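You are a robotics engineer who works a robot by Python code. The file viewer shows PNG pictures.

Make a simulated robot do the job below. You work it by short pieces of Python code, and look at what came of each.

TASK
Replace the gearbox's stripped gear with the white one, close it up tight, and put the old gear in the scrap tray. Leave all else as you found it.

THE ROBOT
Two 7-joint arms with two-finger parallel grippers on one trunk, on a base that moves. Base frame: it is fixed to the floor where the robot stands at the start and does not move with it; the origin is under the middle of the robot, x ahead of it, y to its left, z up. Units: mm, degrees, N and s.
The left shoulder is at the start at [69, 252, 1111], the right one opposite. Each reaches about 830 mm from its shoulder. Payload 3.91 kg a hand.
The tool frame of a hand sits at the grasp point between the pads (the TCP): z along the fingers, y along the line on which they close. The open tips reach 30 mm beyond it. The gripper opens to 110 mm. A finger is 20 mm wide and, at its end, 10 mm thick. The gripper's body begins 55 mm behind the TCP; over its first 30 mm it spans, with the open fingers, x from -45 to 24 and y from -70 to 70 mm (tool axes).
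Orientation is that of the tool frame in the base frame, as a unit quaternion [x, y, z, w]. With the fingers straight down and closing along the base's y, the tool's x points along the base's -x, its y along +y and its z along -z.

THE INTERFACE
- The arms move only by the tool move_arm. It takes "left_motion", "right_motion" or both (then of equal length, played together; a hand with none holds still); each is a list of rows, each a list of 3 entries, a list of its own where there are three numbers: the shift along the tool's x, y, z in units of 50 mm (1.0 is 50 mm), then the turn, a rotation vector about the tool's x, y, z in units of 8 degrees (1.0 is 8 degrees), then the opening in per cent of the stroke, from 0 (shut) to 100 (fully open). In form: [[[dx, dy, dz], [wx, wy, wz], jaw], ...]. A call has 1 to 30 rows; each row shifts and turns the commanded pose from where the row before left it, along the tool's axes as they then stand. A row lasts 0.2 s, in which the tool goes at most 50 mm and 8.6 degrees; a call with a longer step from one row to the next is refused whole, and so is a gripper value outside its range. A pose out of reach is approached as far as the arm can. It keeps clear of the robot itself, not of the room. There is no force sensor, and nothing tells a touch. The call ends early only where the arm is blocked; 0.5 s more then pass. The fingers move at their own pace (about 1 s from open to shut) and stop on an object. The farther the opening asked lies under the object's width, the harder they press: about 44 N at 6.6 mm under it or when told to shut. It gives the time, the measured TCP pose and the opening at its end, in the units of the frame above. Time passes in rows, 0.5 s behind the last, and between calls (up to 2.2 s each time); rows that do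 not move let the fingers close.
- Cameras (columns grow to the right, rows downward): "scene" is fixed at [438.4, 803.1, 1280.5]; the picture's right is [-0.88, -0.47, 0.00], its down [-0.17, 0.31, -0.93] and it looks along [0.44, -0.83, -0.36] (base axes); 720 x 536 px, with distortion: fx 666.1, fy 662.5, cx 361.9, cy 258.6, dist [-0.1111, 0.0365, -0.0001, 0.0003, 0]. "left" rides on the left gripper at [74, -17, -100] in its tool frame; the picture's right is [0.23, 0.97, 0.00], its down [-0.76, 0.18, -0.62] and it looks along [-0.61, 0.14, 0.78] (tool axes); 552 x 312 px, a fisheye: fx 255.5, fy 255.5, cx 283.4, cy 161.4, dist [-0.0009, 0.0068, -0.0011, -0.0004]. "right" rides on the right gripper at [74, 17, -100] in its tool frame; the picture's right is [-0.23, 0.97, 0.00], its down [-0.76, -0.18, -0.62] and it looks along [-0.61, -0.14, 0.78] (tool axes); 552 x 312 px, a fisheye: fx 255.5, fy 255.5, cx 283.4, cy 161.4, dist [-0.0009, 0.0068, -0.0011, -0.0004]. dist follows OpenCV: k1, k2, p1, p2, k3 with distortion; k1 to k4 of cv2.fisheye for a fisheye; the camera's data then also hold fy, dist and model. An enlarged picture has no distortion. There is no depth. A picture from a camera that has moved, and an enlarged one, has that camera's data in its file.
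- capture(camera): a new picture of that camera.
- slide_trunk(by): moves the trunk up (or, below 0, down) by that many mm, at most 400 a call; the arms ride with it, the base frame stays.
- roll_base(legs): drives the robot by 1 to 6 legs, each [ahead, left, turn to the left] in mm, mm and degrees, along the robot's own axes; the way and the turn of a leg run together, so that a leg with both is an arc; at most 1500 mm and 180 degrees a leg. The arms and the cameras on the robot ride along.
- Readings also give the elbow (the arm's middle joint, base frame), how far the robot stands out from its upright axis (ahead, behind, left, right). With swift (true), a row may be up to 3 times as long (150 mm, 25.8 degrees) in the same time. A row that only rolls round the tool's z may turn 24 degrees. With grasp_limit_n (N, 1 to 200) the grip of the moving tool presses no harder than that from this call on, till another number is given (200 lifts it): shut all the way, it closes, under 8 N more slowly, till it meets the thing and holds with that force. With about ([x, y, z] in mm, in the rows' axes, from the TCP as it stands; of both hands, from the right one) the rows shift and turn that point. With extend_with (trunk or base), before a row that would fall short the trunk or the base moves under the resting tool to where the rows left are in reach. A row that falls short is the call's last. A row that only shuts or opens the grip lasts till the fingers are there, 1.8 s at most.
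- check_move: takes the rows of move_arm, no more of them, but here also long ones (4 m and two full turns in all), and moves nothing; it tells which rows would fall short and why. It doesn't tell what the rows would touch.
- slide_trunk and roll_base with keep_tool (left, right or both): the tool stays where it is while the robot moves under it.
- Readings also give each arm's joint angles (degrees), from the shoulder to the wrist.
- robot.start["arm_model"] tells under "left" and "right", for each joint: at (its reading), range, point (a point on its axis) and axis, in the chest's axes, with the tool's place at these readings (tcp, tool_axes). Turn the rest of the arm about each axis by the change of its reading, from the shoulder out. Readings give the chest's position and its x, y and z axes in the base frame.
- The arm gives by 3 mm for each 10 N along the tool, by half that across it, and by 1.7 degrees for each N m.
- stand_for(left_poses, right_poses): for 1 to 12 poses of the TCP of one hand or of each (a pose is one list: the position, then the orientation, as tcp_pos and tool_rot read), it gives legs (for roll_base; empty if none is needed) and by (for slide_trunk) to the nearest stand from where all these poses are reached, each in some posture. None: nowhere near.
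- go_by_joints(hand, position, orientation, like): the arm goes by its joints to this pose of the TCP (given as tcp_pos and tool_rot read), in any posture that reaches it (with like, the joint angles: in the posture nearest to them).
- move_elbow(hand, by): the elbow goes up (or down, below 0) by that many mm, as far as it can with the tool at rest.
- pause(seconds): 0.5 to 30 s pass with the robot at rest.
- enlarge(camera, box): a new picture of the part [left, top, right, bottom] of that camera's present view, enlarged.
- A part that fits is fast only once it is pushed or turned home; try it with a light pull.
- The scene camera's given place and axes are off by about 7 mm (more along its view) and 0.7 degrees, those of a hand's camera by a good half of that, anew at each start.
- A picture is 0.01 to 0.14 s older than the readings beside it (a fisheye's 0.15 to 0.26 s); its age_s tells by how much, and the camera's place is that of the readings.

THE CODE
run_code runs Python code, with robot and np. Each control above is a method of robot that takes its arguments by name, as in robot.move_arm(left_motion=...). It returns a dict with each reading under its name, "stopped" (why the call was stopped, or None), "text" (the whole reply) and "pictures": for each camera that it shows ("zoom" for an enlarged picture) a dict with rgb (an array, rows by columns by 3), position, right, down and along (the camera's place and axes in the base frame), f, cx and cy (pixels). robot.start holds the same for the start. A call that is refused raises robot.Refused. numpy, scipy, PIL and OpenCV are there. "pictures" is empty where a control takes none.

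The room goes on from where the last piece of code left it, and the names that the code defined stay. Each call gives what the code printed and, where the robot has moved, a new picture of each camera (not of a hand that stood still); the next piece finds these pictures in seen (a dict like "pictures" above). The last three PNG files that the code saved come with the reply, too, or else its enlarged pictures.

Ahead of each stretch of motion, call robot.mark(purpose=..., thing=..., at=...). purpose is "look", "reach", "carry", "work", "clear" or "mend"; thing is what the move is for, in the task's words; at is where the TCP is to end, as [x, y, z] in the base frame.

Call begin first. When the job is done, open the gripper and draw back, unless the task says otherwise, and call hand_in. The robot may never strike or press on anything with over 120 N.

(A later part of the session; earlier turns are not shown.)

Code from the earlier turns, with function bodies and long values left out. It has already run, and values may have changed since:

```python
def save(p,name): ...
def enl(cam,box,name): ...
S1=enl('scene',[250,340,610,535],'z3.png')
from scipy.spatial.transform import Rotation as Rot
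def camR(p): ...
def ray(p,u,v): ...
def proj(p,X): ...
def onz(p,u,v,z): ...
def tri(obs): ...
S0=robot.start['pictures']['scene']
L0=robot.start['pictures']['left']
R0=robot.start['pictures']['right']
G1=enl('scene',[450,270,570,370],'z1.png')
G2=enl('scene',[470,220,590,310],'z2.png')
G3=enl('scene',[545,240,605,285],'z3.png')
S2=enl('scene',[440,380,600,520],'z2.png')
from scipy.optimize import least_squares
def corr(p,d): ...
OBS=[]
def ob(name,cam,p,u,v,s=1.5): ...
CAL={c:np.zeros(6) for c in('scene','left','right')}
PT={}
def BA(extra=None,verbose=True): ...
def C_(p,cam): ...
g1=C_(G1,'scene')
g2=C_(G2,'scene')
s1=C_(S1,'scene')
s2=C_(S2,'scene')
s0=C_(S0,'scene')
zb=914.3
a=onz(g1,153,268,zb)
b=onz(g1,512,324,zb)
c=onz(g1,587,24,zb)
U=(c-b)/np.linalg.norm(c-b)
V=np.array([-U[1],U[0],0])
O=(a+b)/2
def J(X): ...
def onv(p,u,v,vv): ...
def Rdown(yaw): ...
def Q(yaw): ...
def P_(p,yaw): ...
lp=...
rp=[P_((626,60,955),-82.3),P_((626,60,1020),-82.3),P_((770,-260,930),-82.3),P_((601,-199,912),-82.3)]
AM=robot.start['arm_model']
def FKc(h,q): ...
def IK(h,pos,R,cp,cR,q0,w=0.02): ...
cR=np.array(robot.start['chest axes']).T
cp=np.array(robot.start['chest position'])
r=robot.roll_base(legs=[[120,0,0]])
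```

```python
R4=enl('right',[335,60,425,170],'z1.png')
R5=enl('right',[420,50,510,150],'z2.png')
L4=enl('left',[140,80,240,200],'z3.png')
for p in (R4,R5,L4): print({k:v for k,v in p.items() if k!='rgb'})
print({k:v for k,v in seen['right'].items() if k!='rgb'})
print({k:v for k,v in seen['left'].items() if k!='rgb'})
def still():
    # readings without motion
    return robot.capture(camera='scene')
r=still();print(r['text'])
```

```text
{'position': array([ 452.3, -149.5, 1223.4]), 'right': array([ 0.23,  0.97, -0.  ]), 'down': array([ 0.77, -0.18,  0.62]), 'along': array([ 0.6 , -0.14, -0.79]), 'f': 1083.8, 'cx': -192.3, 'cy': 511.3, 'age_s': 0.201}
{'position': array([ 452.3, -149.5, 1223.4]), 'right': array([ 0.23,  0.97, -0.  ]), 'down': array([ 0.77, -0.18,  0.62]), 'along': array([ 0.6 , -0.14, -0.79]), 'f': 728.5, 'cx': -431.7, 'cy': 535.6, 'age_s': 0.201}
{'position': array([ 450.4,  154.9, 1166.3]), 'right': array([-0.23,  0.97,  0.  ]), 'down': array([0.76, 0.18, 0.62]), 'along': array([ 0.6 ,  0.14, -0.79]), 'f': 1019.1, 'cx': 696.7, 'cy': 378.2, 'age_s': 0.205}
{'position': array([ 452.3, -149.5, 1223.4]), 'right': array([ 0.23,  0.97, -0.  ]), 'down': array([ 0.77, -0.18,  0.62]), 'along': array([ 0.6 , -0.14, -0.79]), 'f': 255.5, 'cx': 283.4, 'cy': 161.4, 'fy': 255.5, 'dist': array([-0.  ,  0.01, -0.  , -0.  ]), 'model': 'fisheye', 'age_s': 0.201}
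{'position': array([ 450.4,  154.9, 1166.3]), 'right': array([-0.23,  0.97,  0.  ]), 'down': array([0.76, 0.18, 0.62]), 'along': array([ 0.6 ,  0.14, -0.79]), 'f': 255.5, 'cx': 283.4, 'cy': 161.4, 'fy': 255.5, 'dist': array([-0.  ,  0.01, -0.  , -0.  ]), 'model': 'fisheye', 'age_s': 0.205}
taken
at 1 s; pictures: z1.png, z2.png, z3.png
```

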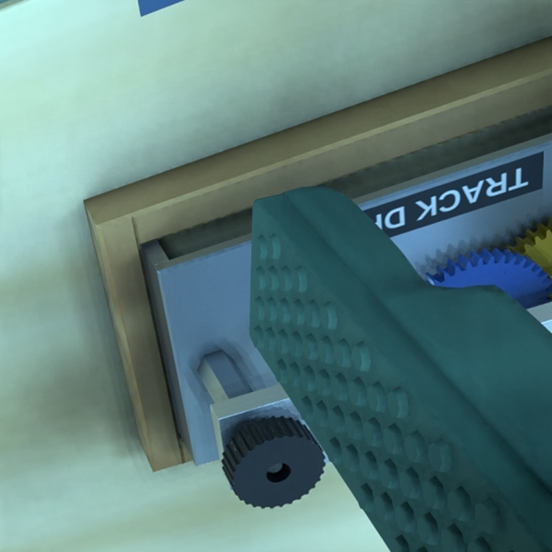

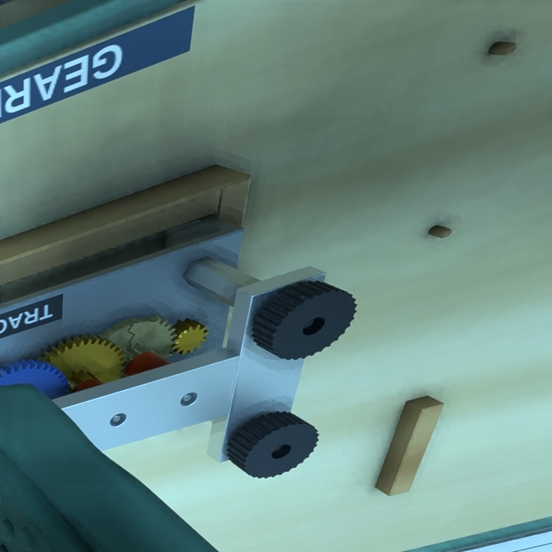

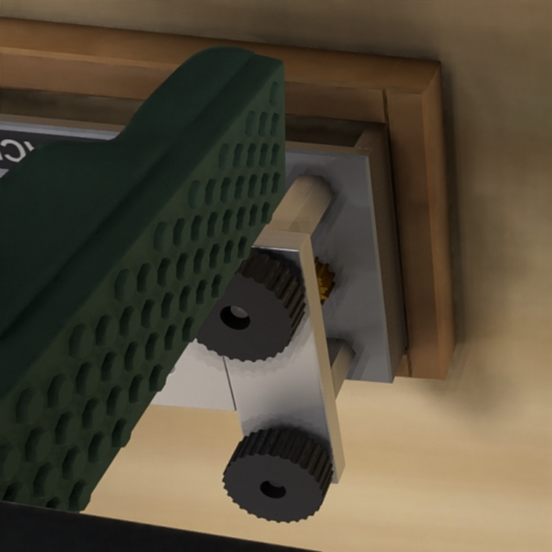

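```python
print(r.keys())
r=robot.pause(seconds=0.5);print(r['text'])
for c in ('left','right'):
    p=robot.capture(camera=c)['pictures'][c]
    Rt=Rot.from_quat(r[c+'_tool_rot']).as_matrix()
    print(c,p['position'],(np.array(p['position'])-r[c+'_tcp_pos'])@Rt)
    print(np.array2string(Rt.T@camR(p),precision=4))
    p=robot.start['pictures'][c];Rt=Rot.from_quat(robot.start[c+'_tool_rot']).as_matrix()
    print(c,p['position'],(np.array(p['position'])-robot.start[c+'_tcp_pos'])@Rt)
    print(np.array2string(Rt.T@camR(p),precision=4))
print(repr(r['left_tool_rot']),repr(r['left_tcp_pos']))
```

```text
dict_keys(['stopped', 'text', 'taken', 'pictures'])
t: 1.6
left_tcp_pos: [521.2, 173.2, 1066.5]
left_tool_rot: [0.0, 1.0, -0.001, -0.001]
left_grip_width: 109.9
left_joint angles: [133.7, 43.9, -78.9, 121.0, 110.5, -102.3, 80.5]
left_elbow: [443.2, 462.3, 1181.7]
right_tcp_pos: [521.9, -168.6, 1122.0]
right_tool_rot: [0.0, 1.0, 0.0, -0.002]
right_grip_width: 110.2
right_joint angles: [128.9, 38.1, -63.7, 115.0, -67.3, 115.2, -96.1]
right_elbow: [461.8, -436.8, 1172.5]
trunk travel left (down, up): [-375.0, 139.0]
robot x, y, heading: [123.7, -3.2, -0.2]
stands out: [449.0, 299.0, 530.0, 510.0]
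chest position: [174.0, 1.0, 1119.6]
chest axes: [[0.8742, 0.0, -0.4855], [0.0, 1.0, 0.0], [0.4855, 0.0, 0.8742]]
left [ 446.6  156.2 1166.3] [ 74.8  -17.2  -99.62]
[[ 0.2278 -0.7619 -0.6063]
 [ 0.9737  0.1776  0.1427]
 [-0.0011 -0.6229  0.7823]]
left [ 322.8  155.5 1168.9] [  72.73  -16.45 -100.7 ]
[[ 0.2267 -0.7625 -0.606 ]
 [ 0.974   0.1776  0.1409]
 [ 0.0002 -0.6222  0.7829]]
right [ 448.1 -148.1 1222.5] [  74.2   20.5 -100.2]
[[-0.2285 -0.7598 -0.6086]
 [ 0.9736 -0.1791 -0.1418]
 [-0.0013 -0.6249  0.7807]]
right [ 325.  -149.7 1222.8] [  72.24   17.96 -100.16]
[[-0.2267 -0.7618 -0.6069]
 [ 0.974  -0.1777 -0.1408]
 [-0.0006 -0.623   0.7822]]
[0.0, 1.0, -0.001, -0.001] [521.2, 173.2, 1066.5]
at 2 s; pictures: scene, right, left
```

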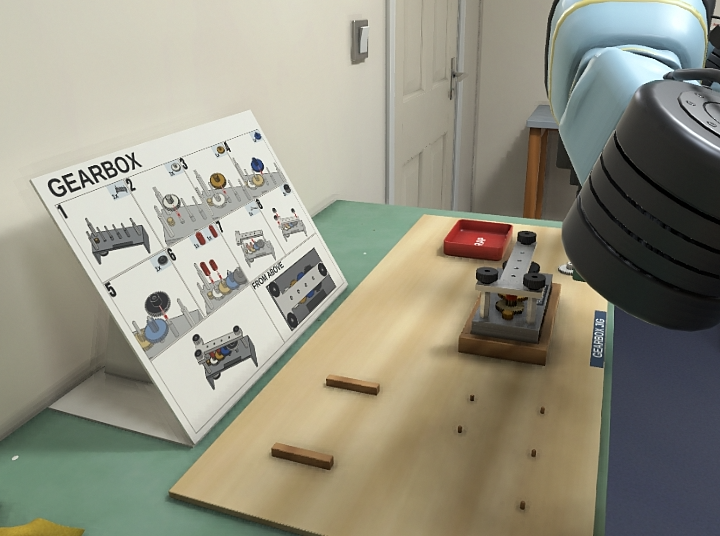

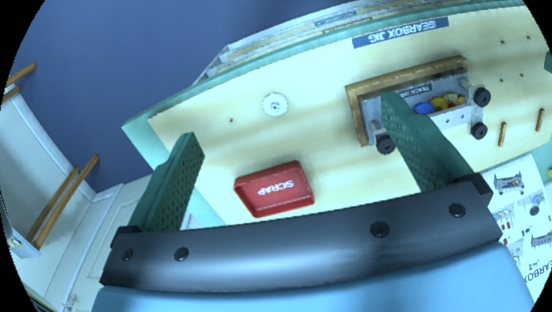

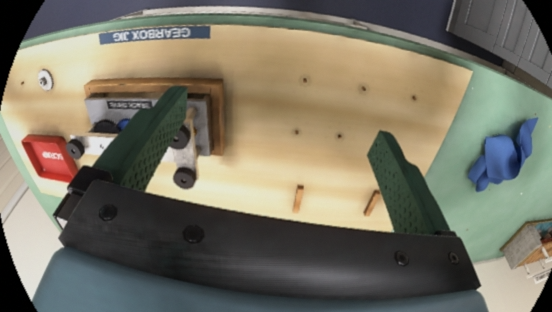

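```python
r2=robot.pause(seconds=0.5);print(r2['text'])
LAST=r2
R4=enl('right',[335,55,425,165],'z1.png')
R5=enl('right',[420,45,510,145],'z2.png')
L4=enl('left',[140,75,240,195],'z3.png')
for p in (R4,R5,L4): print({k:v for k,v in p.items() if k in('position','f','cx','cy')})
```

```text
t: 2.1
left_tcp_pos: [519.7, 171.9, 1068.7]
left_tool_rot: [0.0, 1.0, -0.001, 0.0]
left_grip_width: 109.9
left_joint angles: [133.7, 43.9, -78.9, 121.1, 110.5, -102.3, 80.5]
left_elbow: [443.4, 462.6, 1182.6]
right_tcp_pos: [519.4, -167.2, 1122.4]
right_tool_rot: [0.0, 1.0, 0.0, -0.001]
right_grip_width: 110.2
right_joint angles: [128.9, 38.1, -63.7, 115.0, -67.3, 115.2, -96.1]
right_elbow: [465.8, -437.5, 1172.8]
trunk travel left (down, up): [-375.0, 139.0]
robot x, y, heading: [123.8, -3.2, -0.2]
stands out: [447.0, 299.0, 530.0, 510.0]
chest position: [173.5, -0.3, 1119.8]
chest axes: [[0.8748, 0.0, -0.4844], [0.0, 1.0, 0.0], [0.4844, 0.0, 0.8748]]
{'position': array([ 447.2, -150.1, 1223.1]), 'f': 1074.2, 'cx': -190.3, 'cy': 535.0}
{'position': array([ 447.2, -150.1, 1223.1]), 'f': 716.1, 'cx': -424.7, 'cy': 552.2}
{'position': array([ 444.6,  154.5, 1167.8]), 'f': 1014.3, 'cx': 696.5, 'cy': 401.5}
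at 2 s; pictures: scene, z1.png, z2.png, z3.png
```

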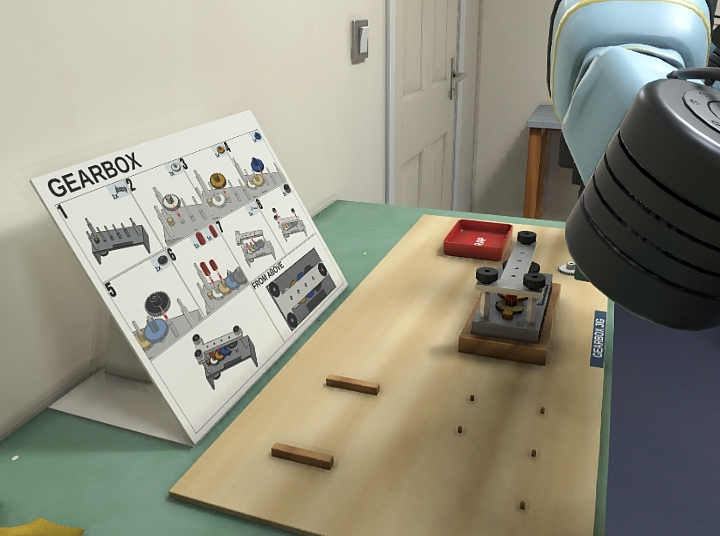

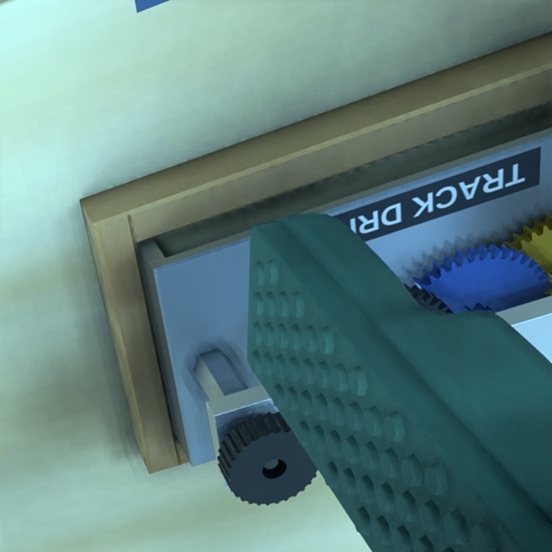

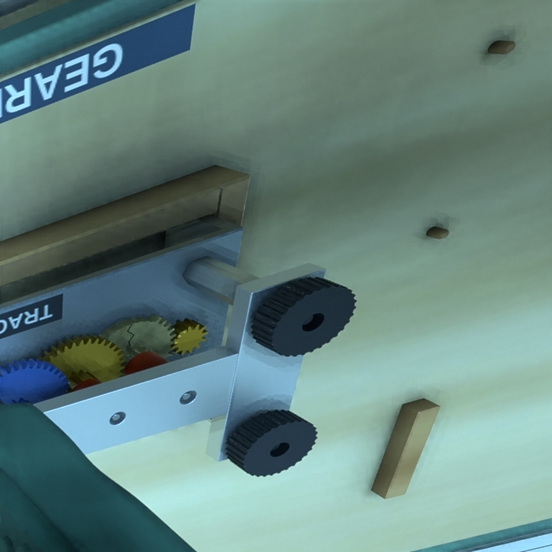

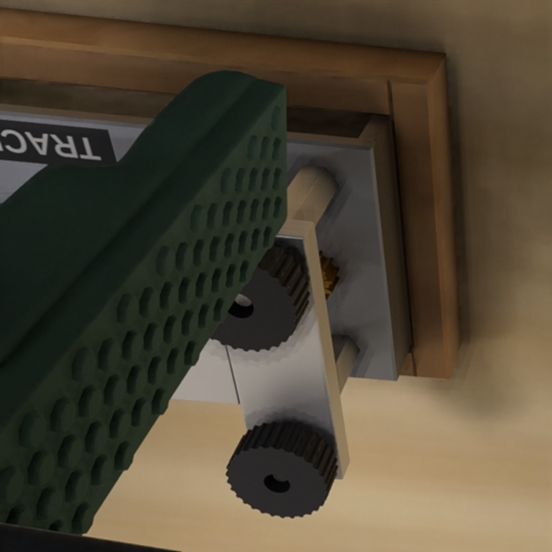

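```python
MN={'left':(np.array([74,-17,-100.]),np.array([[0.2272,-0.7622,-0.6061],[0.9738,0.1776,0.1418],[0,-0.6225,0.7826]])),
    'right':(np.array([74,17,-100.]),np.array([[-0.2272,-0.7622,-0.6061],[0.9738,-0.1776,-0.1418],[0,-0.6225,0.7826]]))}
for h in MN:
    U_,_,Vt=np.linalg.svd(MN[h][1]); MN[h]=(MN[h][0],U_@Vt)
def rv(d): return Rot.from_rotvec(np.radians(d)).as_matrix()
VIEW={}
def addview(vid,hand,reading,pic,cmd=None):
    R1_=Rot.from_quat(reading[hand+'_tool_rot']); R2_=Rot.from_matrix(camR(pic)@MN[hand][1].T)
    Rm=Rot.concatenate([R1_,R2_]).mean().as_matrix()
    p=(np.array(reading[hand+'_tcp_pos'])+np.array(pic['position'])-Rm@MN[hand][0])/2
    VIEW[vid]=dict(hand=hand,p=p,R=Rm,d=np.zeros(6),s=np.array([.6,.6,.6,.08,.08,.08]),cmd=cmd)
    return vid
def toolpose(vid,d=None):
    v=VIEW[vid]; d=v['d'] if d is None else d
    return v['p']+d[:3], rv(d[3:])@v['R']
MC={'scene':CAL['scene'].copy(),'left':np.zeros(6),'right':np.zeros(6)}
MPRI={'scene':np.array([4,4,7,.5,.5,.5]),'left':np.array([2.7,2.3,3,.3,.3,.3]),'right':np.array([2.7,2.3,3,.3,.3,.3])}
def intr(p): return {k:p[k] for k in ('f','cx','cy','fy','dist','model') if k in p}
def campose(vid,mc=None,d=None):
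    mc=MC if mc is None else mc
    if vid=='S':
        q=corr(S0,mc['scene']); return q['position'],camR(q)
    h=VIEW[vid]['hand']; p,R=toolpose(vid,d)
    return p+R@(MN[h][0]+mc[h][:3]), R@rv(mc[h][3:])@MN[h][1]
def cam(vid,pic):
    o,R=campose(vid); q=intr(pic); q.update(position=o,right=R[:,0],down=R[:,1],along=R[:,2])
    if 'rgb' in pic: q['rgb']=pic['rgb']
    return q
OB=[]
def ob(name,vid,pic,u,v,s=1.5):
    q=intr(pic); q.update(position=np.zeros(3),right=[1,0,0],down=[0,1,0],along=[0,0,1])
    d=ray(q,u,v)[1]; OB.append((name,vid,d[:2]/d[2],pic['f'],s))
def obs(vid,pic,s=1.5,**k):
    for n,uv in k.items(): ob(n,vid,pic,uv[0],uv[1],uv[2] if len(uv)>2 else s)
addview('L0','left',robot.start,L0);addview('R0','right',robot.start,R0)
addview('L1','left',r2,L4);addview('R1','right',r2,R4)
for n,c,p,u,v,s in OBS: ob(n,{'scene':'S','left':'L0','right':'R0'}[c],p,u,v,s)
obs('S',G2,n1=(100.5,304),n2=(384,339),n3=(339,84),h1=(256,334),h2=(274,289),h3=(292,243),h4=(311,197))
obs('S',G1,gb3=(153,268,2),b_jig3=(80,438))
obs('R1',R4,n3=(274,468),b_jig2=(80,199),gb2=(155,266,2),gb4=(191,465,2))
obs('R1',R5,n1=(279.5,449),n2=(313,321.5),h1=(187.5,397),h2=(117,418),b_jig1=(217,166),b_lab1=(192,50),pA=(500.5,47),pD=(437,232.5),gb1=(243,229,2))
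obs('L1',L4,n1=(277,483),n2=(239,305,3),gb1=(374,149,2),gb3=(397,379,2),b_jig1=(444,53))
from scipy.sparse import lil_matrix
GROUPS=[lambda n:n.startswith('b_'),lambda n:len(n)==2 and n[0]=='p',lambda n:n.startswith('gb'),lambda n:n in('h1','h2','h3','h4')]
EXTRA=[]
def BA(show=(),verbose=True):
    names=sorted({o[0] for o in OB}); names=[n for n in names if len({o[1] for o in OB if o[0]==n})>1]
    use=[o for o in OB if o[0] in names]; vs=[v for v in VIEW if any(o[1]==v for o in use)]
    cams=['scene','left','right']
    for n in names:
        if n not in PT:
            A=np.zeros((3,3));b=np.zeros(3)
            for o in use:
                if o[0]==n:
                    c,R=campose(o[1]);d=R@np.r_[o[2],1];d/=np.linalg.norm(d);M=np.eye(3)-np.outer(d,d);A+=M;b+=M@c
            PT[n]=np.linalg.solve(A,b)
    x0=np.concatenate([MC[c] for c in cams]+[VIEW[v]['d'] for v in vs]+[PT[n] for n in names]); k=18+6*len(vs)
    vi=np.array([(['S']+vs).index(o[1]) for o in use]); ni=np.array([names.index(o[0]) for o in use])
    xy=np.array([o[2] for o in use]); ff=np.array([o[3] for o in use]); ss=np.array([o[4] for o in use])
    grp=[[i for i,n in enumerate(names) if g(n)] for g in GROUPS]
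    def res(x):
        mc={c:x[6*i:6*i+6] for i,c in enumerate(cams)}; P=x[k:].reshape(-1,3)
        cs=[campose('S',mc)]+[campose(v,mc,x[18+6*i:24+6*i]) for i,v in enumerate(vs)]
        Os=np.array([c[0] for c in cs])[vi];Rs=np.array([c[1] for c in cs])[vi]
        c=np.einsum('ni,nij->nj',P[ni]-Os,Rs)
        return mc,P,(c[:,:2]/c[:,2:]-xy)*ff[:,None]
    def f(x):
        mc,P,e=res(x); r=[(e/ss[:,None]).ravel()]+[mc[c]/MPRI[c] for c in cams]+[x[18+6*i:24+6*i]/VIEW[v]['s'] for i,v in enumerate(vs)]
        for g in grp:
            if len(g)>1: r.append((P[g,2]-P[g,2].mean())/0.25)
        for ex in EXTRA: r.append(ex(mc,dict(zip(names,P))))
        return np.concatenate(r)
    s=least_squares(f,x0,loss='soft_l1',f_scale=2,max_nfev=25)
    mc,P,e=res(s.x); MC.update(mc); PT.update(dict(zip(names,P)))
    for i,v in enumerate(vs): VIEW[v]['d']=s.x[18+6*i:24+6*i]
    sd=np.sqrt(np.diag(np.linalg.inv(s.jac.T@s.jac)))
    if verbose:
        for i,c in enumerate(cams): print(c,MC[c],sd[6*i:6*i+6])
        for n in show:
            if n in names: i=names.index(n);print(n,PT[n],sd[k+3*i:k+3*i+3])
            elif n in vs: print(n,toolpose(n)[0],'d',VIEW[n]['d'],'cmd',VIEW[n]['cmd'])
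        en=np.linalg.norm(e,axis=1);print('rms',np.sqrt((en**2).mean()).round(2),'worst',[(use[i][0],use[i][1],round(float(en[i]),1)) for i in np.argsort(-en/ss)[:5]])
BA(show=['n1','n2','n3','h1','h2','b_jig1','gb1','L0','R0','L1','R1'])

CMD={'left':np.r_[519.8,171.5,1068.2,180.,100.],'right':np.r_[520.3,-168,1122.5,180.,100.]}
def torows(cur,S):
    rows=[]
    for s in S:
        d=Rdown(cur[3]).T@(s[:3]-cur[:3])/50
        rows.append([[float(v) for v in d],[0.,0.,float(-(s[3]-cur[3])/8)],float(np.clip(s[4],0,100))]);cur=s
    return rows
def plan(cur,wps,v=35,w=8.4,rnd=20,ease=True):
    # wps: [x,y,z,yaw,jaw(,speed mm/row)] ; corners rounded, start and end eased
    P=[np.array(cur,float)]+[np.array(a[:5],float) for a in wps]; sp=[a[5] if len(a)>5 else v for a in wps]
    pts=[P[0]];vv=[]
    for i in range(1,len(P)):
        a,b=P[i-1],P[i]
        if i<len(P)-1:
            c=P[i+1];la=np.linalg.norm((b-a)[:3])+1e-9;lc=np.linalg.norm((c-b)[:3])+1e-9
            rr=wps[i-1][6] if len(wps[i-1])>6 else rnd
            s=b+(a-b)*min(rr/la,.5);e=b+(c-b)*min(rr/lc,.5)
            st=pts[-1]
            for t in np.linspace(0,1,21)[1:]: pts.append(st+(s-st)*t);vv.append(sp[i-1])
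            for t in np.linspace(0,1,21)[1:]: pts.append((1-t)**2*s+2*t*(1-t)*b+t*t*e);vv.append(sp[i-1]*(1-t)+sp[i]*t)
        else:
            st=pts[-1]
            for t in np.linspace(0,1,21)[1:]: pts.append(st+(b-st)*t);vv.append(sp[i-1])
    pts=np.array(pts);d=np.diff(pts,axis=0)
    cost=np.maximum(np.maximum(np.linalg.norm(d[:,:3],axis=1)/vv,np.abs(d[:,3])/w),1e-6)
    T=np.r_[0,np.cumsum(cost)];tot=T[-1]
    n=max(1,int(np.ceil(tot+(1.0 if ease and tot>1 else 0))))
    wt=np.ones(n)
    if ease and n>2: wt[0]=wt[-1]=.5
    ts=np.cumsum(wt)/wt.sum()*tot
    return [np.array([np.interp(t,T,pts[:,j]) for j in range(5)]) for t in ts]
LOG=[]
def yawof(q):
    R=Rot.from_quat(q).as_matrix(); return np.degrees(np.arctan2(R[1,0],R[0,0]))
def report(r,hands):
    for h in hands:
        c=CMD[h];e=np.array(r[h+'_tcp_pos'])-c[:3]
        er=np.degrees(Rot.from_matrix(Rot.from_quat(r[h+'_tool_rot']).as_matrix()@Rdown(c[3]).T).as_rotvec())
        LOG.append((h,c.copy(),e,er,r[h+'_joint angles']))
        print(h,'t',r['t'],'cmd',c,'err',e,'rot',er,'w',r[h+'_grip_width'],'q',r[h+'_joint angles'],'STOP '+str(r['stopped']) if r['stopped'] else '')
def play(hold=0,quiet=False,kw={},**S):
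    global LAST
    n=max(len(s) for s in S.values())+hold
    S={h:list(s)+[s[-1]]*(n-len(s)) for h,s in S.items()}
    for i in range(0,n,30):
        a={h+'_motion':torows(CMD[h],s[i:i+30]) for h,s in S.items()}
        r=robot.move_arm(**a,**kw); LAST=r
        for h,s in S.items(): CMD[h]=s[i:i+30][-1].copy()
        if r['stopped']: print(r['text']); report(r,S); raise RuntimeError('stopped')
    if not quiet: report(r,S)
    return r
def go(h,wps,hold=0,kw={},**k): return play(hold=hold,kw=kw,**{h:plan(CMD[h],wps,**k)})
n3=PT['n3']
S=plan(CMD['right'],[[n3[0],n3[1],1050,-88,42]])
print(len(S))
rows=torows(CMD['right'],S[2::3]+[S[-1],np.r_[n3[:2],993,-88,42],np.r_[n3[:2],993,12,42],np.r_[n3[:2],993,112,42],np.r_[n3[:2],993,224,42]])
print(robot.check_move(right_motion=rows)['text'])
```

```text
scene [-0.56  2.7   2.36 -0.67 -0.21  0.35] [3.11 2.54 4.15 0.13 0.2  0.21]
left [-2.52  1.45  0.87  0.08 -0.3  -0.24] [2.27 1.94 2.22 0.23 0.24 0.22]
right [ 2.78 -1.62 -2.54 -0.38  0.14  0.01] [2.42 2.12 2.36 0.2  0.22 0.19]
n1 [650.21  91.74 974.43] [2.44 2.07 2.48]
n2 [594.9   84.41 974.59] [2.33 2.02 2.44]
n3 [642.7  -62.1  974.35] [2.6  2.12 2.5 ]
h1 [626.28  60.33 960.5 ] [2.43 2.06 2.5 ]
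h2 [629.74  34.63 960.51] [2.46 2.06 2.5 ]
b_jig1 [566.73 108.84 875.1 ] [2.39 2.08 2.73]
gb1 [581.13  98.56 913.98] [2.37 2.06 2.63]
L0 [ 396.46  172.26 1068.58] d [ 0.33 -0.09  0.03 -0.01 -0.02  0.01] cmd None
R0 [ 397.9  -167.12 1122.75] d [-0.01  0.18  0.16  0.03 -0.01 -0.  ] cmd None
L1 [ 518.91  171.87 1068.15] d [-0.21  0.18 -0.07  0.01  0.01  0.  ] cmd None
R1 [ 520.1  -167.49 1122.63] d [-0.12 -0.29 -0.06 -0.01  0.01  0.  ] cmd None
rms 0.95 worst [('b_jig1', 'R1', 2.0), ('gb3', 'L1', 2.0), ('b_lab1', 'L0', 2.0), ('gb1', 'R0', 1.8), ('gb1', 'S', 1.7)]
33
every row is in reach
at 2 s; pictures: scene
```

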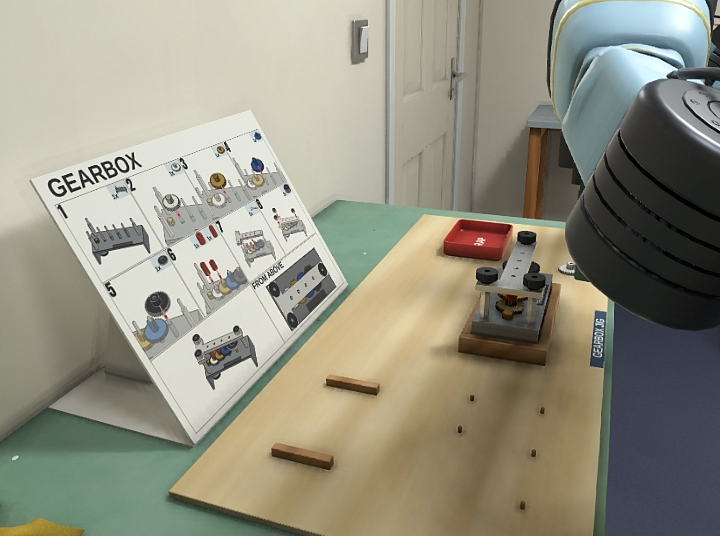

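```python
robot.mark(purpose='reach',thing='thumb nut at the narrow end of the top plate',at=[643,-62,993])
r=go('right',[[622,-82,1062,85,70]],hold=2)
def zoom(vid,X,half,name=None):
    # enlarge about 3D point X, half = half width in px of the raw picture
    c='scene' if vid=='S' else VIEW[vid]['hand']
    base={'scene':S0,'left':L0,'right':R0}[c]
    u,v=proj(cam(vid,base),X); W,H=(720,536) if c=='scene' else (552,312)
    hv=half*0.75 if c=='scene' else half
    u=np.clip(u,half,W-half);v=np.clip(v,hv,H-hv)
    p=robot.enlarge(camera=c,box=[int(round(u-half)),int(round(v-hv)),int(round(u+half)),int(round(v+hv))])['pictures']['zoom']
    if name: save(p,name)
    return p
def here(vid,h,r=None):
    r=LAST if r is None else r
    p=robot.capture(camera=h)['pictures'][h]
    addview(vid,h,r,p,CMD[h].copy()); return p
def pred(vid,pic,names):
    c=cam(vid,pic); print({n:tuple(np.round(proj(c,PT[n]),1).tolist()) for n in names if n in PT})
here('R2','right')
A=zoom('R2',[630,10,950],75,'z1.png');pred('R2',A,['n1','n2','n3','h1','h2','gb1','gb2','gb3'])
B=zoom('R2',PT['n3'],50,'z2.png');pred('R2',B,['n3','gb2'])
```

```text
right t 5.2 cmd [ 622.  -82. 1062.   85.   70.] err [-0.1  1.  -0.1] rot [ 0.09  0.24 -0.11] w 76.6 q [140.1, 23.6, -93.6, 92.9, -70.2, 94.0, -15.6] 
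{'n1': (157.7, -1012.3), 'n2': (-171.1, -650.5), 'n3': (432.3, 272.9), 'h1': (137.2, -451.1), 'h2': (222.4, -244.2), 'gb1': (-107.2, -527.7), 'gb2': (321.1, 306.6), 'gb3': (237.1, -874.2)}
{'n3': (263.2, 307.8), 'gb2': (95.8, 358.4)}
at 5 s; pictures: scene, right, z1.png, z2.png
```

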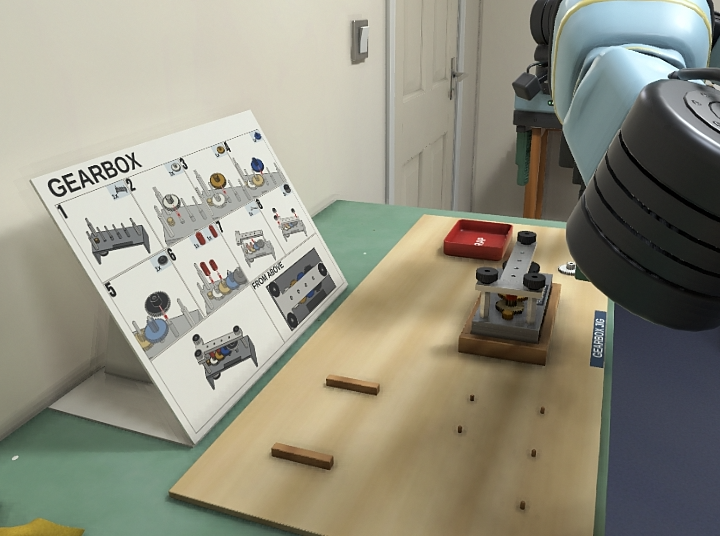

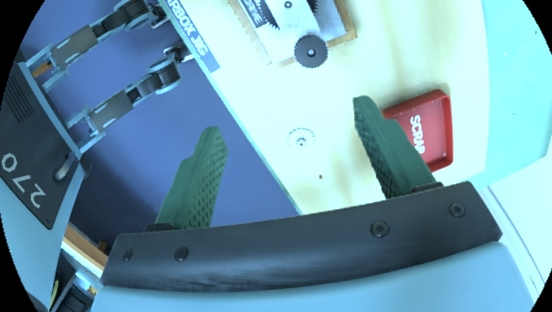

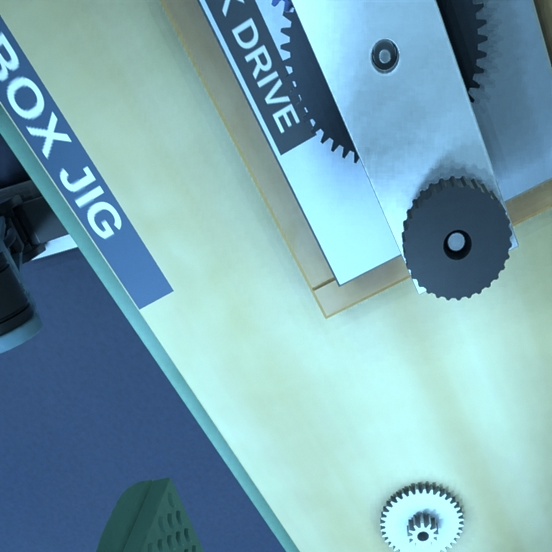

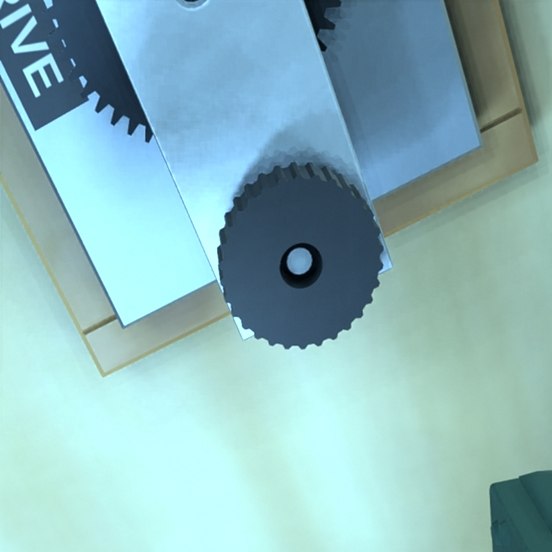

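```python
obs('R2',A,h4=(385,55.5),b_lab3=(174,290),b_lab4=(141,309),wh=(423,536))
obs('R2',B,n3=(301,265.5),gb2=(123,328,2),gb4=(482,148,2))
D=zoom('R2',PT['wh'],46,'z1.png')
BA(show=['n1','n2','n3','h4','b_jig1','gb1','R0','R1','R2'])
pred('R2',D,['wh','pF'])
print(LAST['right_tcp_pos'],A['position'],A['age_s'])
```

```text
scene [-2.93  3.    1.52 -0.63 -0.4   0.36] [3.02 2.49 4.13 0.11 0.17 0.18]
left [-6.23  1.64  1.05  0.15 -0.36 -0.33] [1.83 1.69 2.21 0.22 0.25 0.22]
right [-1.33 -2.84 -2.86 -0.33  0.03 -0.12] [1.22 0.97 2.26 0.12 0.19 0.17]
n1 [655.28  91.92 973.88] [1.   1.34 2.39]
n2 [599.79  84.47 973.97] [0.96 1.3  2.36]
n3 [648.24 -62.52 973.78] [0.75 0.8  2.41]
h4 [642.73 -22.62 959.94] [0.82 0.95 2.4 ]
b_jig1 [571.61 108.78 874.04] [1.09 1.35 2.56]
gb1 [586.03  98.55 913.09] [1.04 1.33 2.5 ]
R0 [ 397.8  -167.13 1122.59] d [-0.11  0.17  0.    0.03  0.01  0.  ] cmd None
R1 [ 520.24 -167.39 1122.72] d [ 0.02 -0.18  0.02  0.    0.    0.01] cmd None
R2 [ 621.9   -81.4  1062.41] d [-0.17 -0.14  0.08 -0.01  0.01  0.  ] cmd [ 622.  -82. 1062.   85.   70.]
rms 0.92 worst [('b_jig1', 'R1', 2.0), ('gb3', 'L1', 2.0), ('b_lab1', 'L0', 1.9), ('gb2', 'R1', 1.8), ('gb1', 'R0', 1.7)]
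{'wh': (301.7, 254.0), 'pF': (413.4, 444.1)}
[621.9, -81.0, 1061.9] [ 646.2   -9.4 1162.7] 0.199
at 5 s; pictures: z1.png
```

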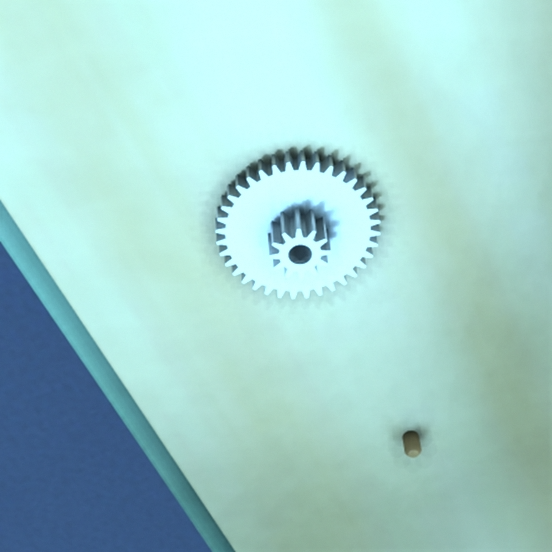

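```python
obs('R2',D,wh=(300,254),pF=(411.5,443.5))
robot.mark(purpose='reach',thing='thumb nut at the narrow end of the top plate',at=[648,-62,993])
r=go('right',[[644,-65,1036,-5,52]],hold=2)
here('R3','right')
A=zoom('R3',PT['n3'],50,'z1.png');pred('R3',A,['n3','gb2','gb4','h4'])
B=zoom('R3',PT['h2'],60,'z2.png');pred('R3',B,['n1','n2','h1','h2','h4','gb1','gb3'])
D=zoom('R3',PT['wh'],55,'z3.png');pred('R3',D,['wh','pF'])
```

```text
right t 8.4 cmd [ 644.  -65. 1036.   -5.   52.] err [ 0.3 -1.  -0.5] rot [ 0.12  0.22 -0.16] w 57.5 q [144.0, 18.8, -104.7, 87.6, -65.8, 85.3, 69.8] 
{'n3': (278.3, 293.0), 'gb2': (429.0, 315.3), 'gb4': (235.8, -122.7), 'h4': (43.9, 365.5)}
{'n1': (15.5, 323.1), 'n2': (206.9, 487.6), 'h1': (232.5, 333.9), 'h2': (317.6, 293.3), 'h4': (528.7, 193.2), 'gb1': (278.7, 390.5), 'gb3': (71.7, 183.2)}
{'wh': (212.0, 331.6), 'pF': (456.9, 207.3)}
at 8 s; pictures: scene, right, z1.png, z2.png, z3.png
```

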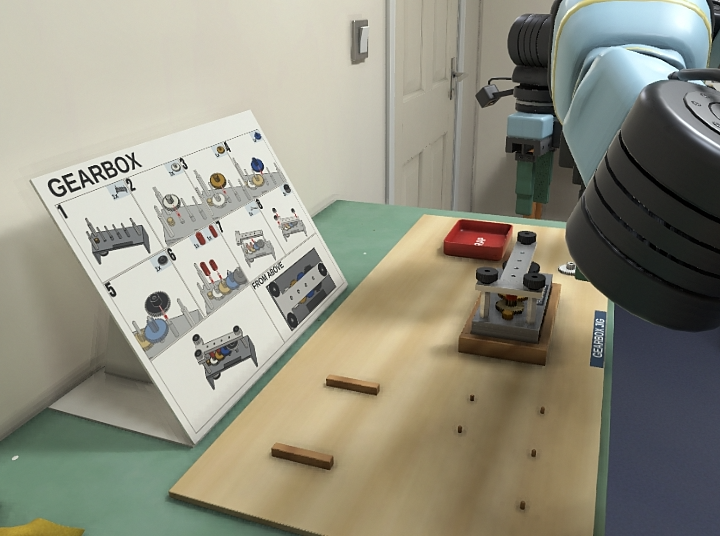

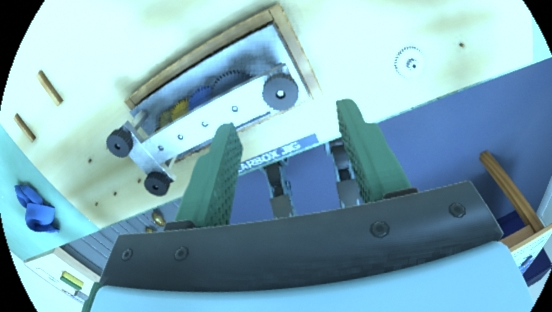

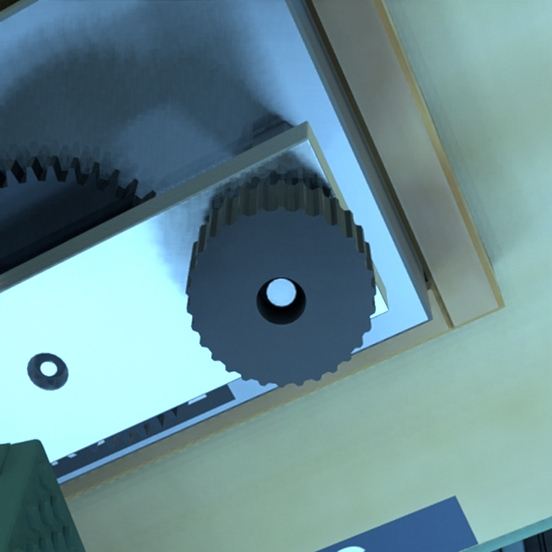

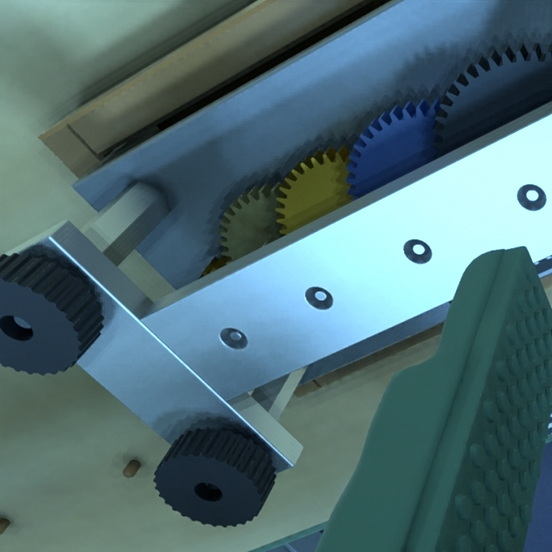

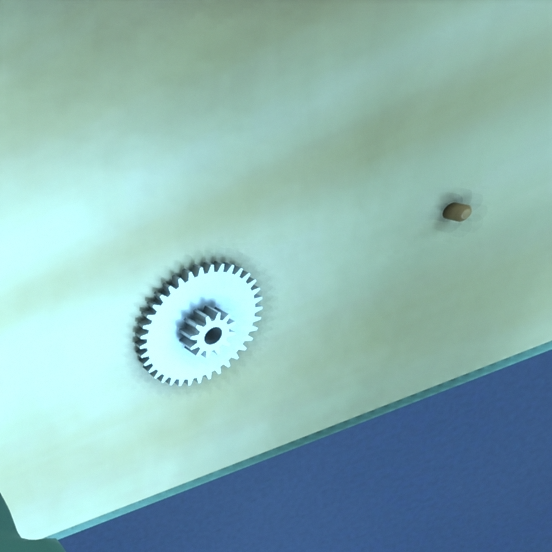

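```python
obs('R3',A,n3=(281,300),gb2=(432,320,2),h4=(47.5,371),b_lab3=(455,495))
obs('R3',B,n1=(16,327.5),n2=(208,492),h1=(233.5,338),h2=(319,297.5),h3=(417,251),h4=(531,197),gb3=(72,186,2),pD=(132,468))
obs('R3',D,wh=(213,335.5),pF=(457,212))
BA(show=['n1','n2','n3','h4','b_jig1','R2','R3'])
n3=PT['n3']
r=go('right',[[n3[0],n3[1],1016,-88,38]],hold=2)
here('R4','right')
A=zoom('R4',PT['n3'],60,'z1.png');pred('R4',A,['n3','gb2','gb4','h4','h3'])
B=zoom('R4',PT['h1'],50,'z2.png');pred('R4',B,['n1','n2','h1','h2','h3','h4'])
D=zoom('S',n3+[0,0,10],45,'z3.png');pred('S',D,['n3']);print(proj(cam('S',D),[n3[0],n3[1],986]))
```

```text
scene [-2.5   2.89  1.86 -0.72 -0.4   0.16] [2.69 2.36 3.56 0.09 0.15 0.16]
left [-6.25  1.96  0.95  0.24 -0.21 -0.38] [1.62 1.59 2.17 0.22 0.24 0.21]
right [-1.33 -2.98 -2.7  -0.31  0.1  -0.16] [0.81 0.63 2.19 0.08 0.11 0.15]
n1 [654.82  92.37 973.56] [0.75 0.97 2.24]
n2 [599.26  84.75 973.77] [0.7  0.91 2.25]
n3 [647.83 -62.47 973.46] [0.49 0.49 2.27]
h4 [642.33 -22.65 959.52] [0.53 0.58 2.27]
b_jig1 [570.75 108.81 873.96] [0.78 0.97 2.41]
R2 [ 621.7   -81.59 1062.54] d [-0.37 -0.32  0.21 -0.03  0.02  0.03] cmd [ 622.  -82. 1062.   85.   70.]
R3 [ 644.39  -65.41 1035.64] d [ 0.19 -0.01 -0.43  0.01 -0.04 -0.08] cmd [ 644.  -65. 1036.   -5.   52.]
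rms 23.84 worst [('pD', 'R3', 213.0), ('pD', 'S', 4.2), ('gb3', 'L1', 2.7), ('b_jig1', 'R1', 1.8), ('gb3', 'R3', 2.2)]
right t 11.1 cmd [ 647.83  -62.47 1016.    -88.     38.  ] err [0.97 0.87 0.6 ] rot [ 0.08 -0.08 -0.38] w 41.3 q [150.1, 15.3, -117.1, 87.9, -58.4, 75.4, 149.6] 
{'n3': (275.1, 296.0), 'gb2': (462.7, 16.0), 'gb4': (56.9, 160.8), 'h4': (346.3, 453.7), 'h3': (389.4, 573.0)}
{'n1': (161.5, 424.7), 'n2': (444.7, 369.8), 'h1': (257.2, 252.6), 'h2': (224.3, 162.4), 'h3': (183.6, 51.4), 'h4': (132.8, -89.4)}
{'n3': (349.3, 327.1)}
[355.48 259.14]
at 11 s; pictures: scene, right, z1.png, z2.png, z3.png
```

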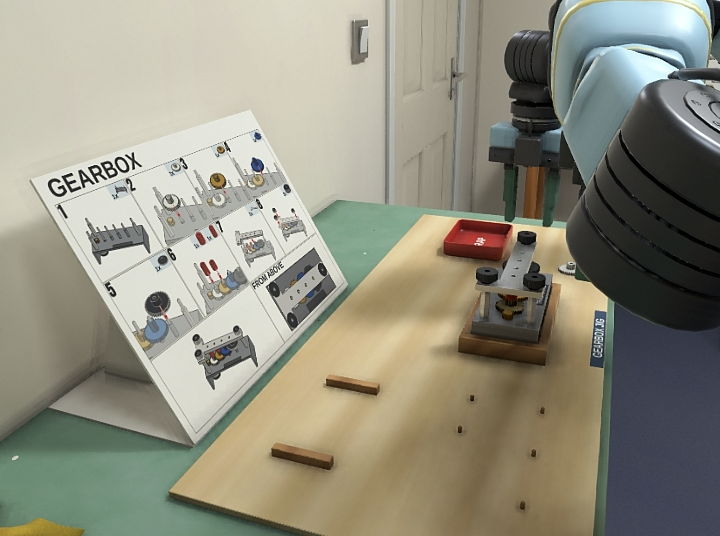

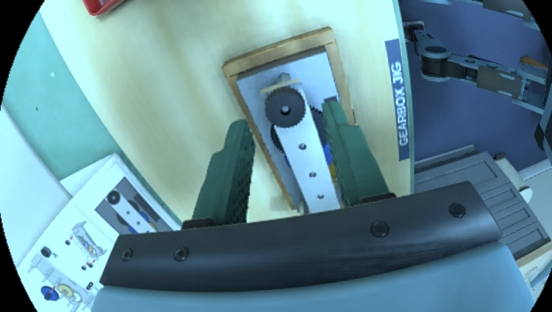

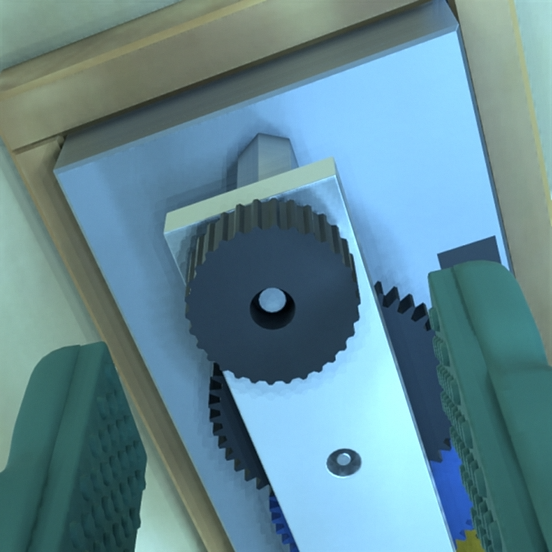

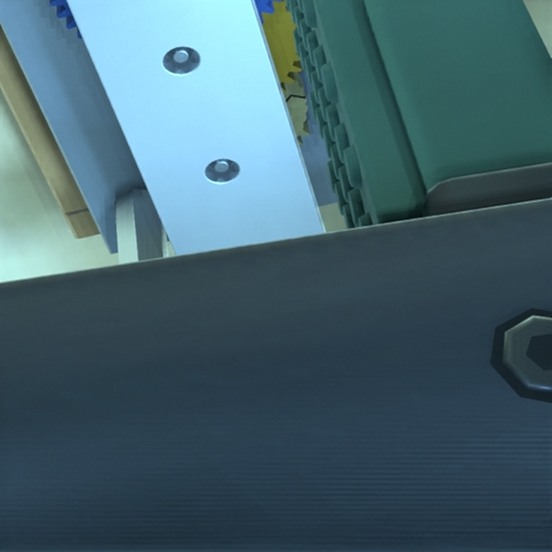

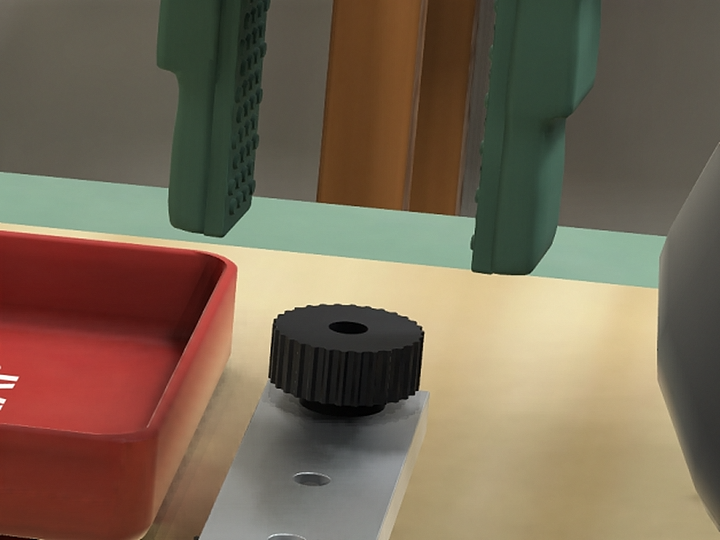

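```python
OB[:]=[o for o in OB if not(o[0]=='pD' and o[1]=='R3')]
obs('R4',A,n3=(272.5,305.5),h4=(344,463),gb2=(459,27,2),gb4=(54,172,2))
obs('R4',B,h3=(181.5,60),h2=(222,170.5))
obs('S',D,n3=(347,327.5),h4=(311,479))
BA(show=['n3','R4'])
def toolray(h,pic,u,v):
    q=intr(pic); R=rv(MC[h][3:])@MN[h][1]; q.update(position=MN[h][0]+MC[h][:3],right=R[:,0],down=R[:,1],along=R[:,2]); return ray(q,u,v)
def toolcam(h,pic):
    q=intr(pic); R=rv(MC[h][3:])@MN[h][1]; q.update(position=MN[h][0]+MC[h][:3],right=R[:,0],down=R[:,1],along=R[:,2]); return q
F=[(A,105,342,-1,41.3),(A,429,273,1,41.3),(R4,250,228,1,110.2)]
def ff(x):
    return np.concatenate([proj(toolcam('right',p),[x[0],s*(w/2+x[1])+x[3],x[2]])-[u,v] for p,u,v,s,w in F])
s=least_squares(ff,[9,0,30,0]);print(s.x,s.fun)
o,R=toolpose('R4');cs=cam('S',D)
for a in (-9,9):
    print([proj(cs,o+R@[a,sg*20.6,30]) for sg in(-1,1)])
F1=enl('right',[215,100,275,160],'z1.png');F2=enl('right',[305,85,365,145],'z2.png')
F3=enl('scene',[495,195,565,247],'z3.png')
```

```text
scene [-3.53  3.36  0.01 -0.62 -0.38  0.37] [2.49 2.32 3.31 0.09 0.15 0.14]
left [-5.71  2.21  0.8   0.12 -0.35 -0.35] [1.57 1.52 2.17 0.21 0.24 0.21]
right [-0.6  -3.08 -2.61 -0.37  0.02 -0.15] [0.64 0.52 2.18 0.08 0.1  0.14]
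n3 [648.14 -62.15 973.56] [0.39 0.4  2.24]
R4 [ 647.59  -61.17 1015.52] d [-0.32 -0.57 -0.29 -0.04  0.02 -0.01] cmd [ 647.83  -62.47 1016.    -88.     38.  ]
rms 0.88 worst [('b_jig1', 'R1', 2.1), ('gb3', 'L1', 2.2), ('gb2', 'R1', 2.2), ('gb1', 'R0', 1.9), ('b_lab1', 'L0', 1.7)]
[ 8.98  1.29 26.11 -0.08] [ 0.03  0.14  0.08  0.4  -0.11 -0.51]
[array([224.85, 264.15]), array([462.76, 296.8 ])]
[array([250.92, 234.91]), array([485.4 , 266.47])]
at 11 s; pictures: z1.png, z2.png, z3.png
```

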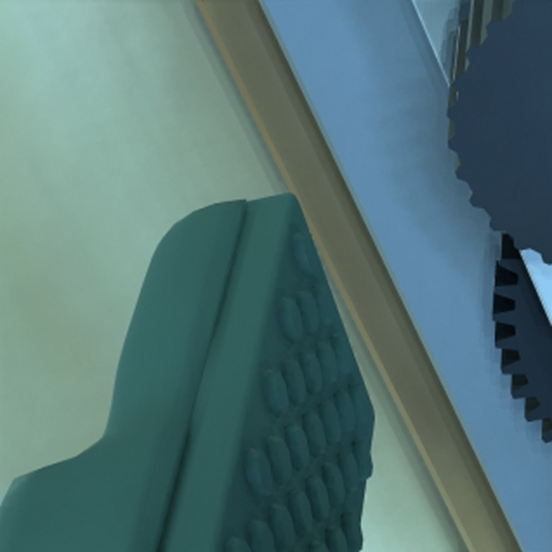

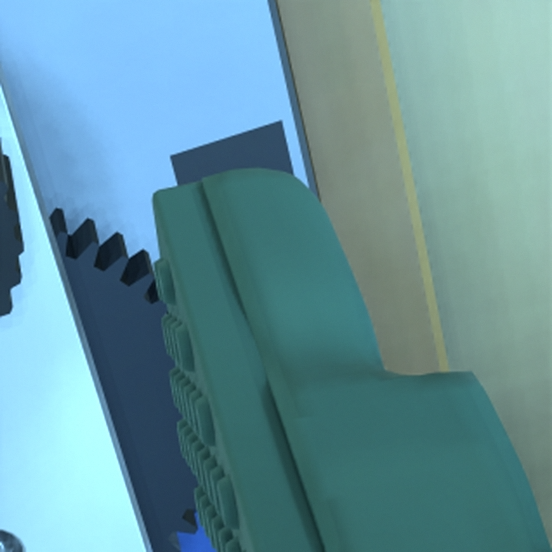

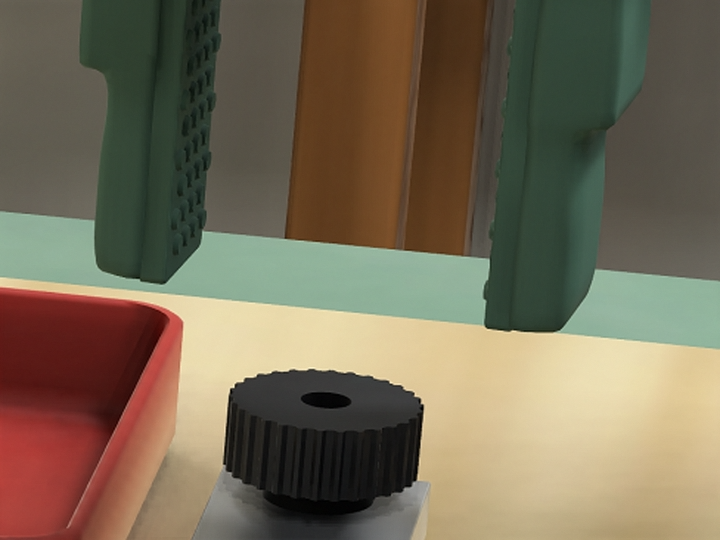

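```python
EXTRA[:]=[lambda mc,P:np.array([(mc['right'][2]-1.1)/0.2])]
BA(show=['n1','n2','n3','h1','h2','h3','h4','b_jig1','gb1','wh','R4'])
n3=PT['n3'];ZN=n3[2]
zg=ZN-10.5+30
robot.mark(purpose='reach',thing='thumb nut at the narrow end of the top plate',at=[n3[0],n3[1],zg])
S=plan(CMD['right'],[[n3[0],n3[1]-0.3,zg,-88,32]],v=12)
S+= [S[-1],np.r_[S[-1][:4],0]]
r=play(right=S,hold=1)
here('R5','right')
A=zoom('R5',PT['n3'],50,'z1.png');pred('R5',A,['n3','gb2','gb4','h4','h3'])
print('axis',proj(toolcam('right',A),[0,0,19.5]))
D=zoom('S',n3,45,'z2.png');pred('S',D,['n3'])
```

```text
scene [-3.52  6.36  0.96 -0.64 -0.39  0.38] [2.49 1.61 3.28 0.09 0.15 0.14]
left [-5.83  2.2   3.86  0.11 -0.29 -0.34] [1.55 1.52 1.33 0.21 0.24 0.2 ]
right [-0.63 -3.06  1.07 -0.37  0.02 -0.15] [0.64 0.52 0.2  0.08 0.1  0.14]
n1 [655.15  92.58 970.26] [0.63 0.82 0.87]
n2 [599.51  85.07 970.32] [0.59 0.77 0.87]
n3 [648.12 -62.16 970.02] [0.39 0.4  0.86]
h1 [631.18  60.98 956.2 ] [0.56 0.73 0.9 ]
h2 [634.72  35.17 956.21] [0.5  0.66 0.89]
h3 [638.53   7.44 956.22] [0.46 0.6  0.89]
h4 [642.61 -22.29 956.21] [0.41 0.48 0.89]
b_jig1 [571.32 109.45 870.14] [0.67 0.83 1.16]
gb1 [585.76  99.19 909.34] [0.67 0.82 1.06]
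wh [ 606.54 -200.22  883.75] [0.48 0.57 1.13]
R4 [ 647.59  -61.17 1015.56] d [-0.32 -0.57 -0.25 -0.04  0.02 -0.01] cmd [ 647.83  -62.47 1016.    -88.     38.  ]
rms 0.89 worst [('b_jig1', 'R1', 2.2), ('gb3', 'L1', 2.3), ('gb2', 'R1', 2.1), ('gb1', 'R0', 1.9), ('b_lab1', 'L0', 1.9)]
right t 12.9 cmd [648.12 -62.46 989.52 -88.     0.  ] err [ 0.08 -0.04 -0.72] rot [ 0.    0.   -0.22] w 24.5 q [147.9, 15.1, -118.3, 88.9, -60.4, 72.9, 150.4] 
{'n3': (275.1, 282.6), 'gb2': (536.5, -135.1), 'gb4': (-31.7, 59.8), 'h4': (373.0, 477.3), 'h3': (431.2, 630.0)}
axis [276.63 283.19]
{'n3': (356.6, 272.3)}
at 13 s; pictures: scene, right, z1.png, z2.png
```

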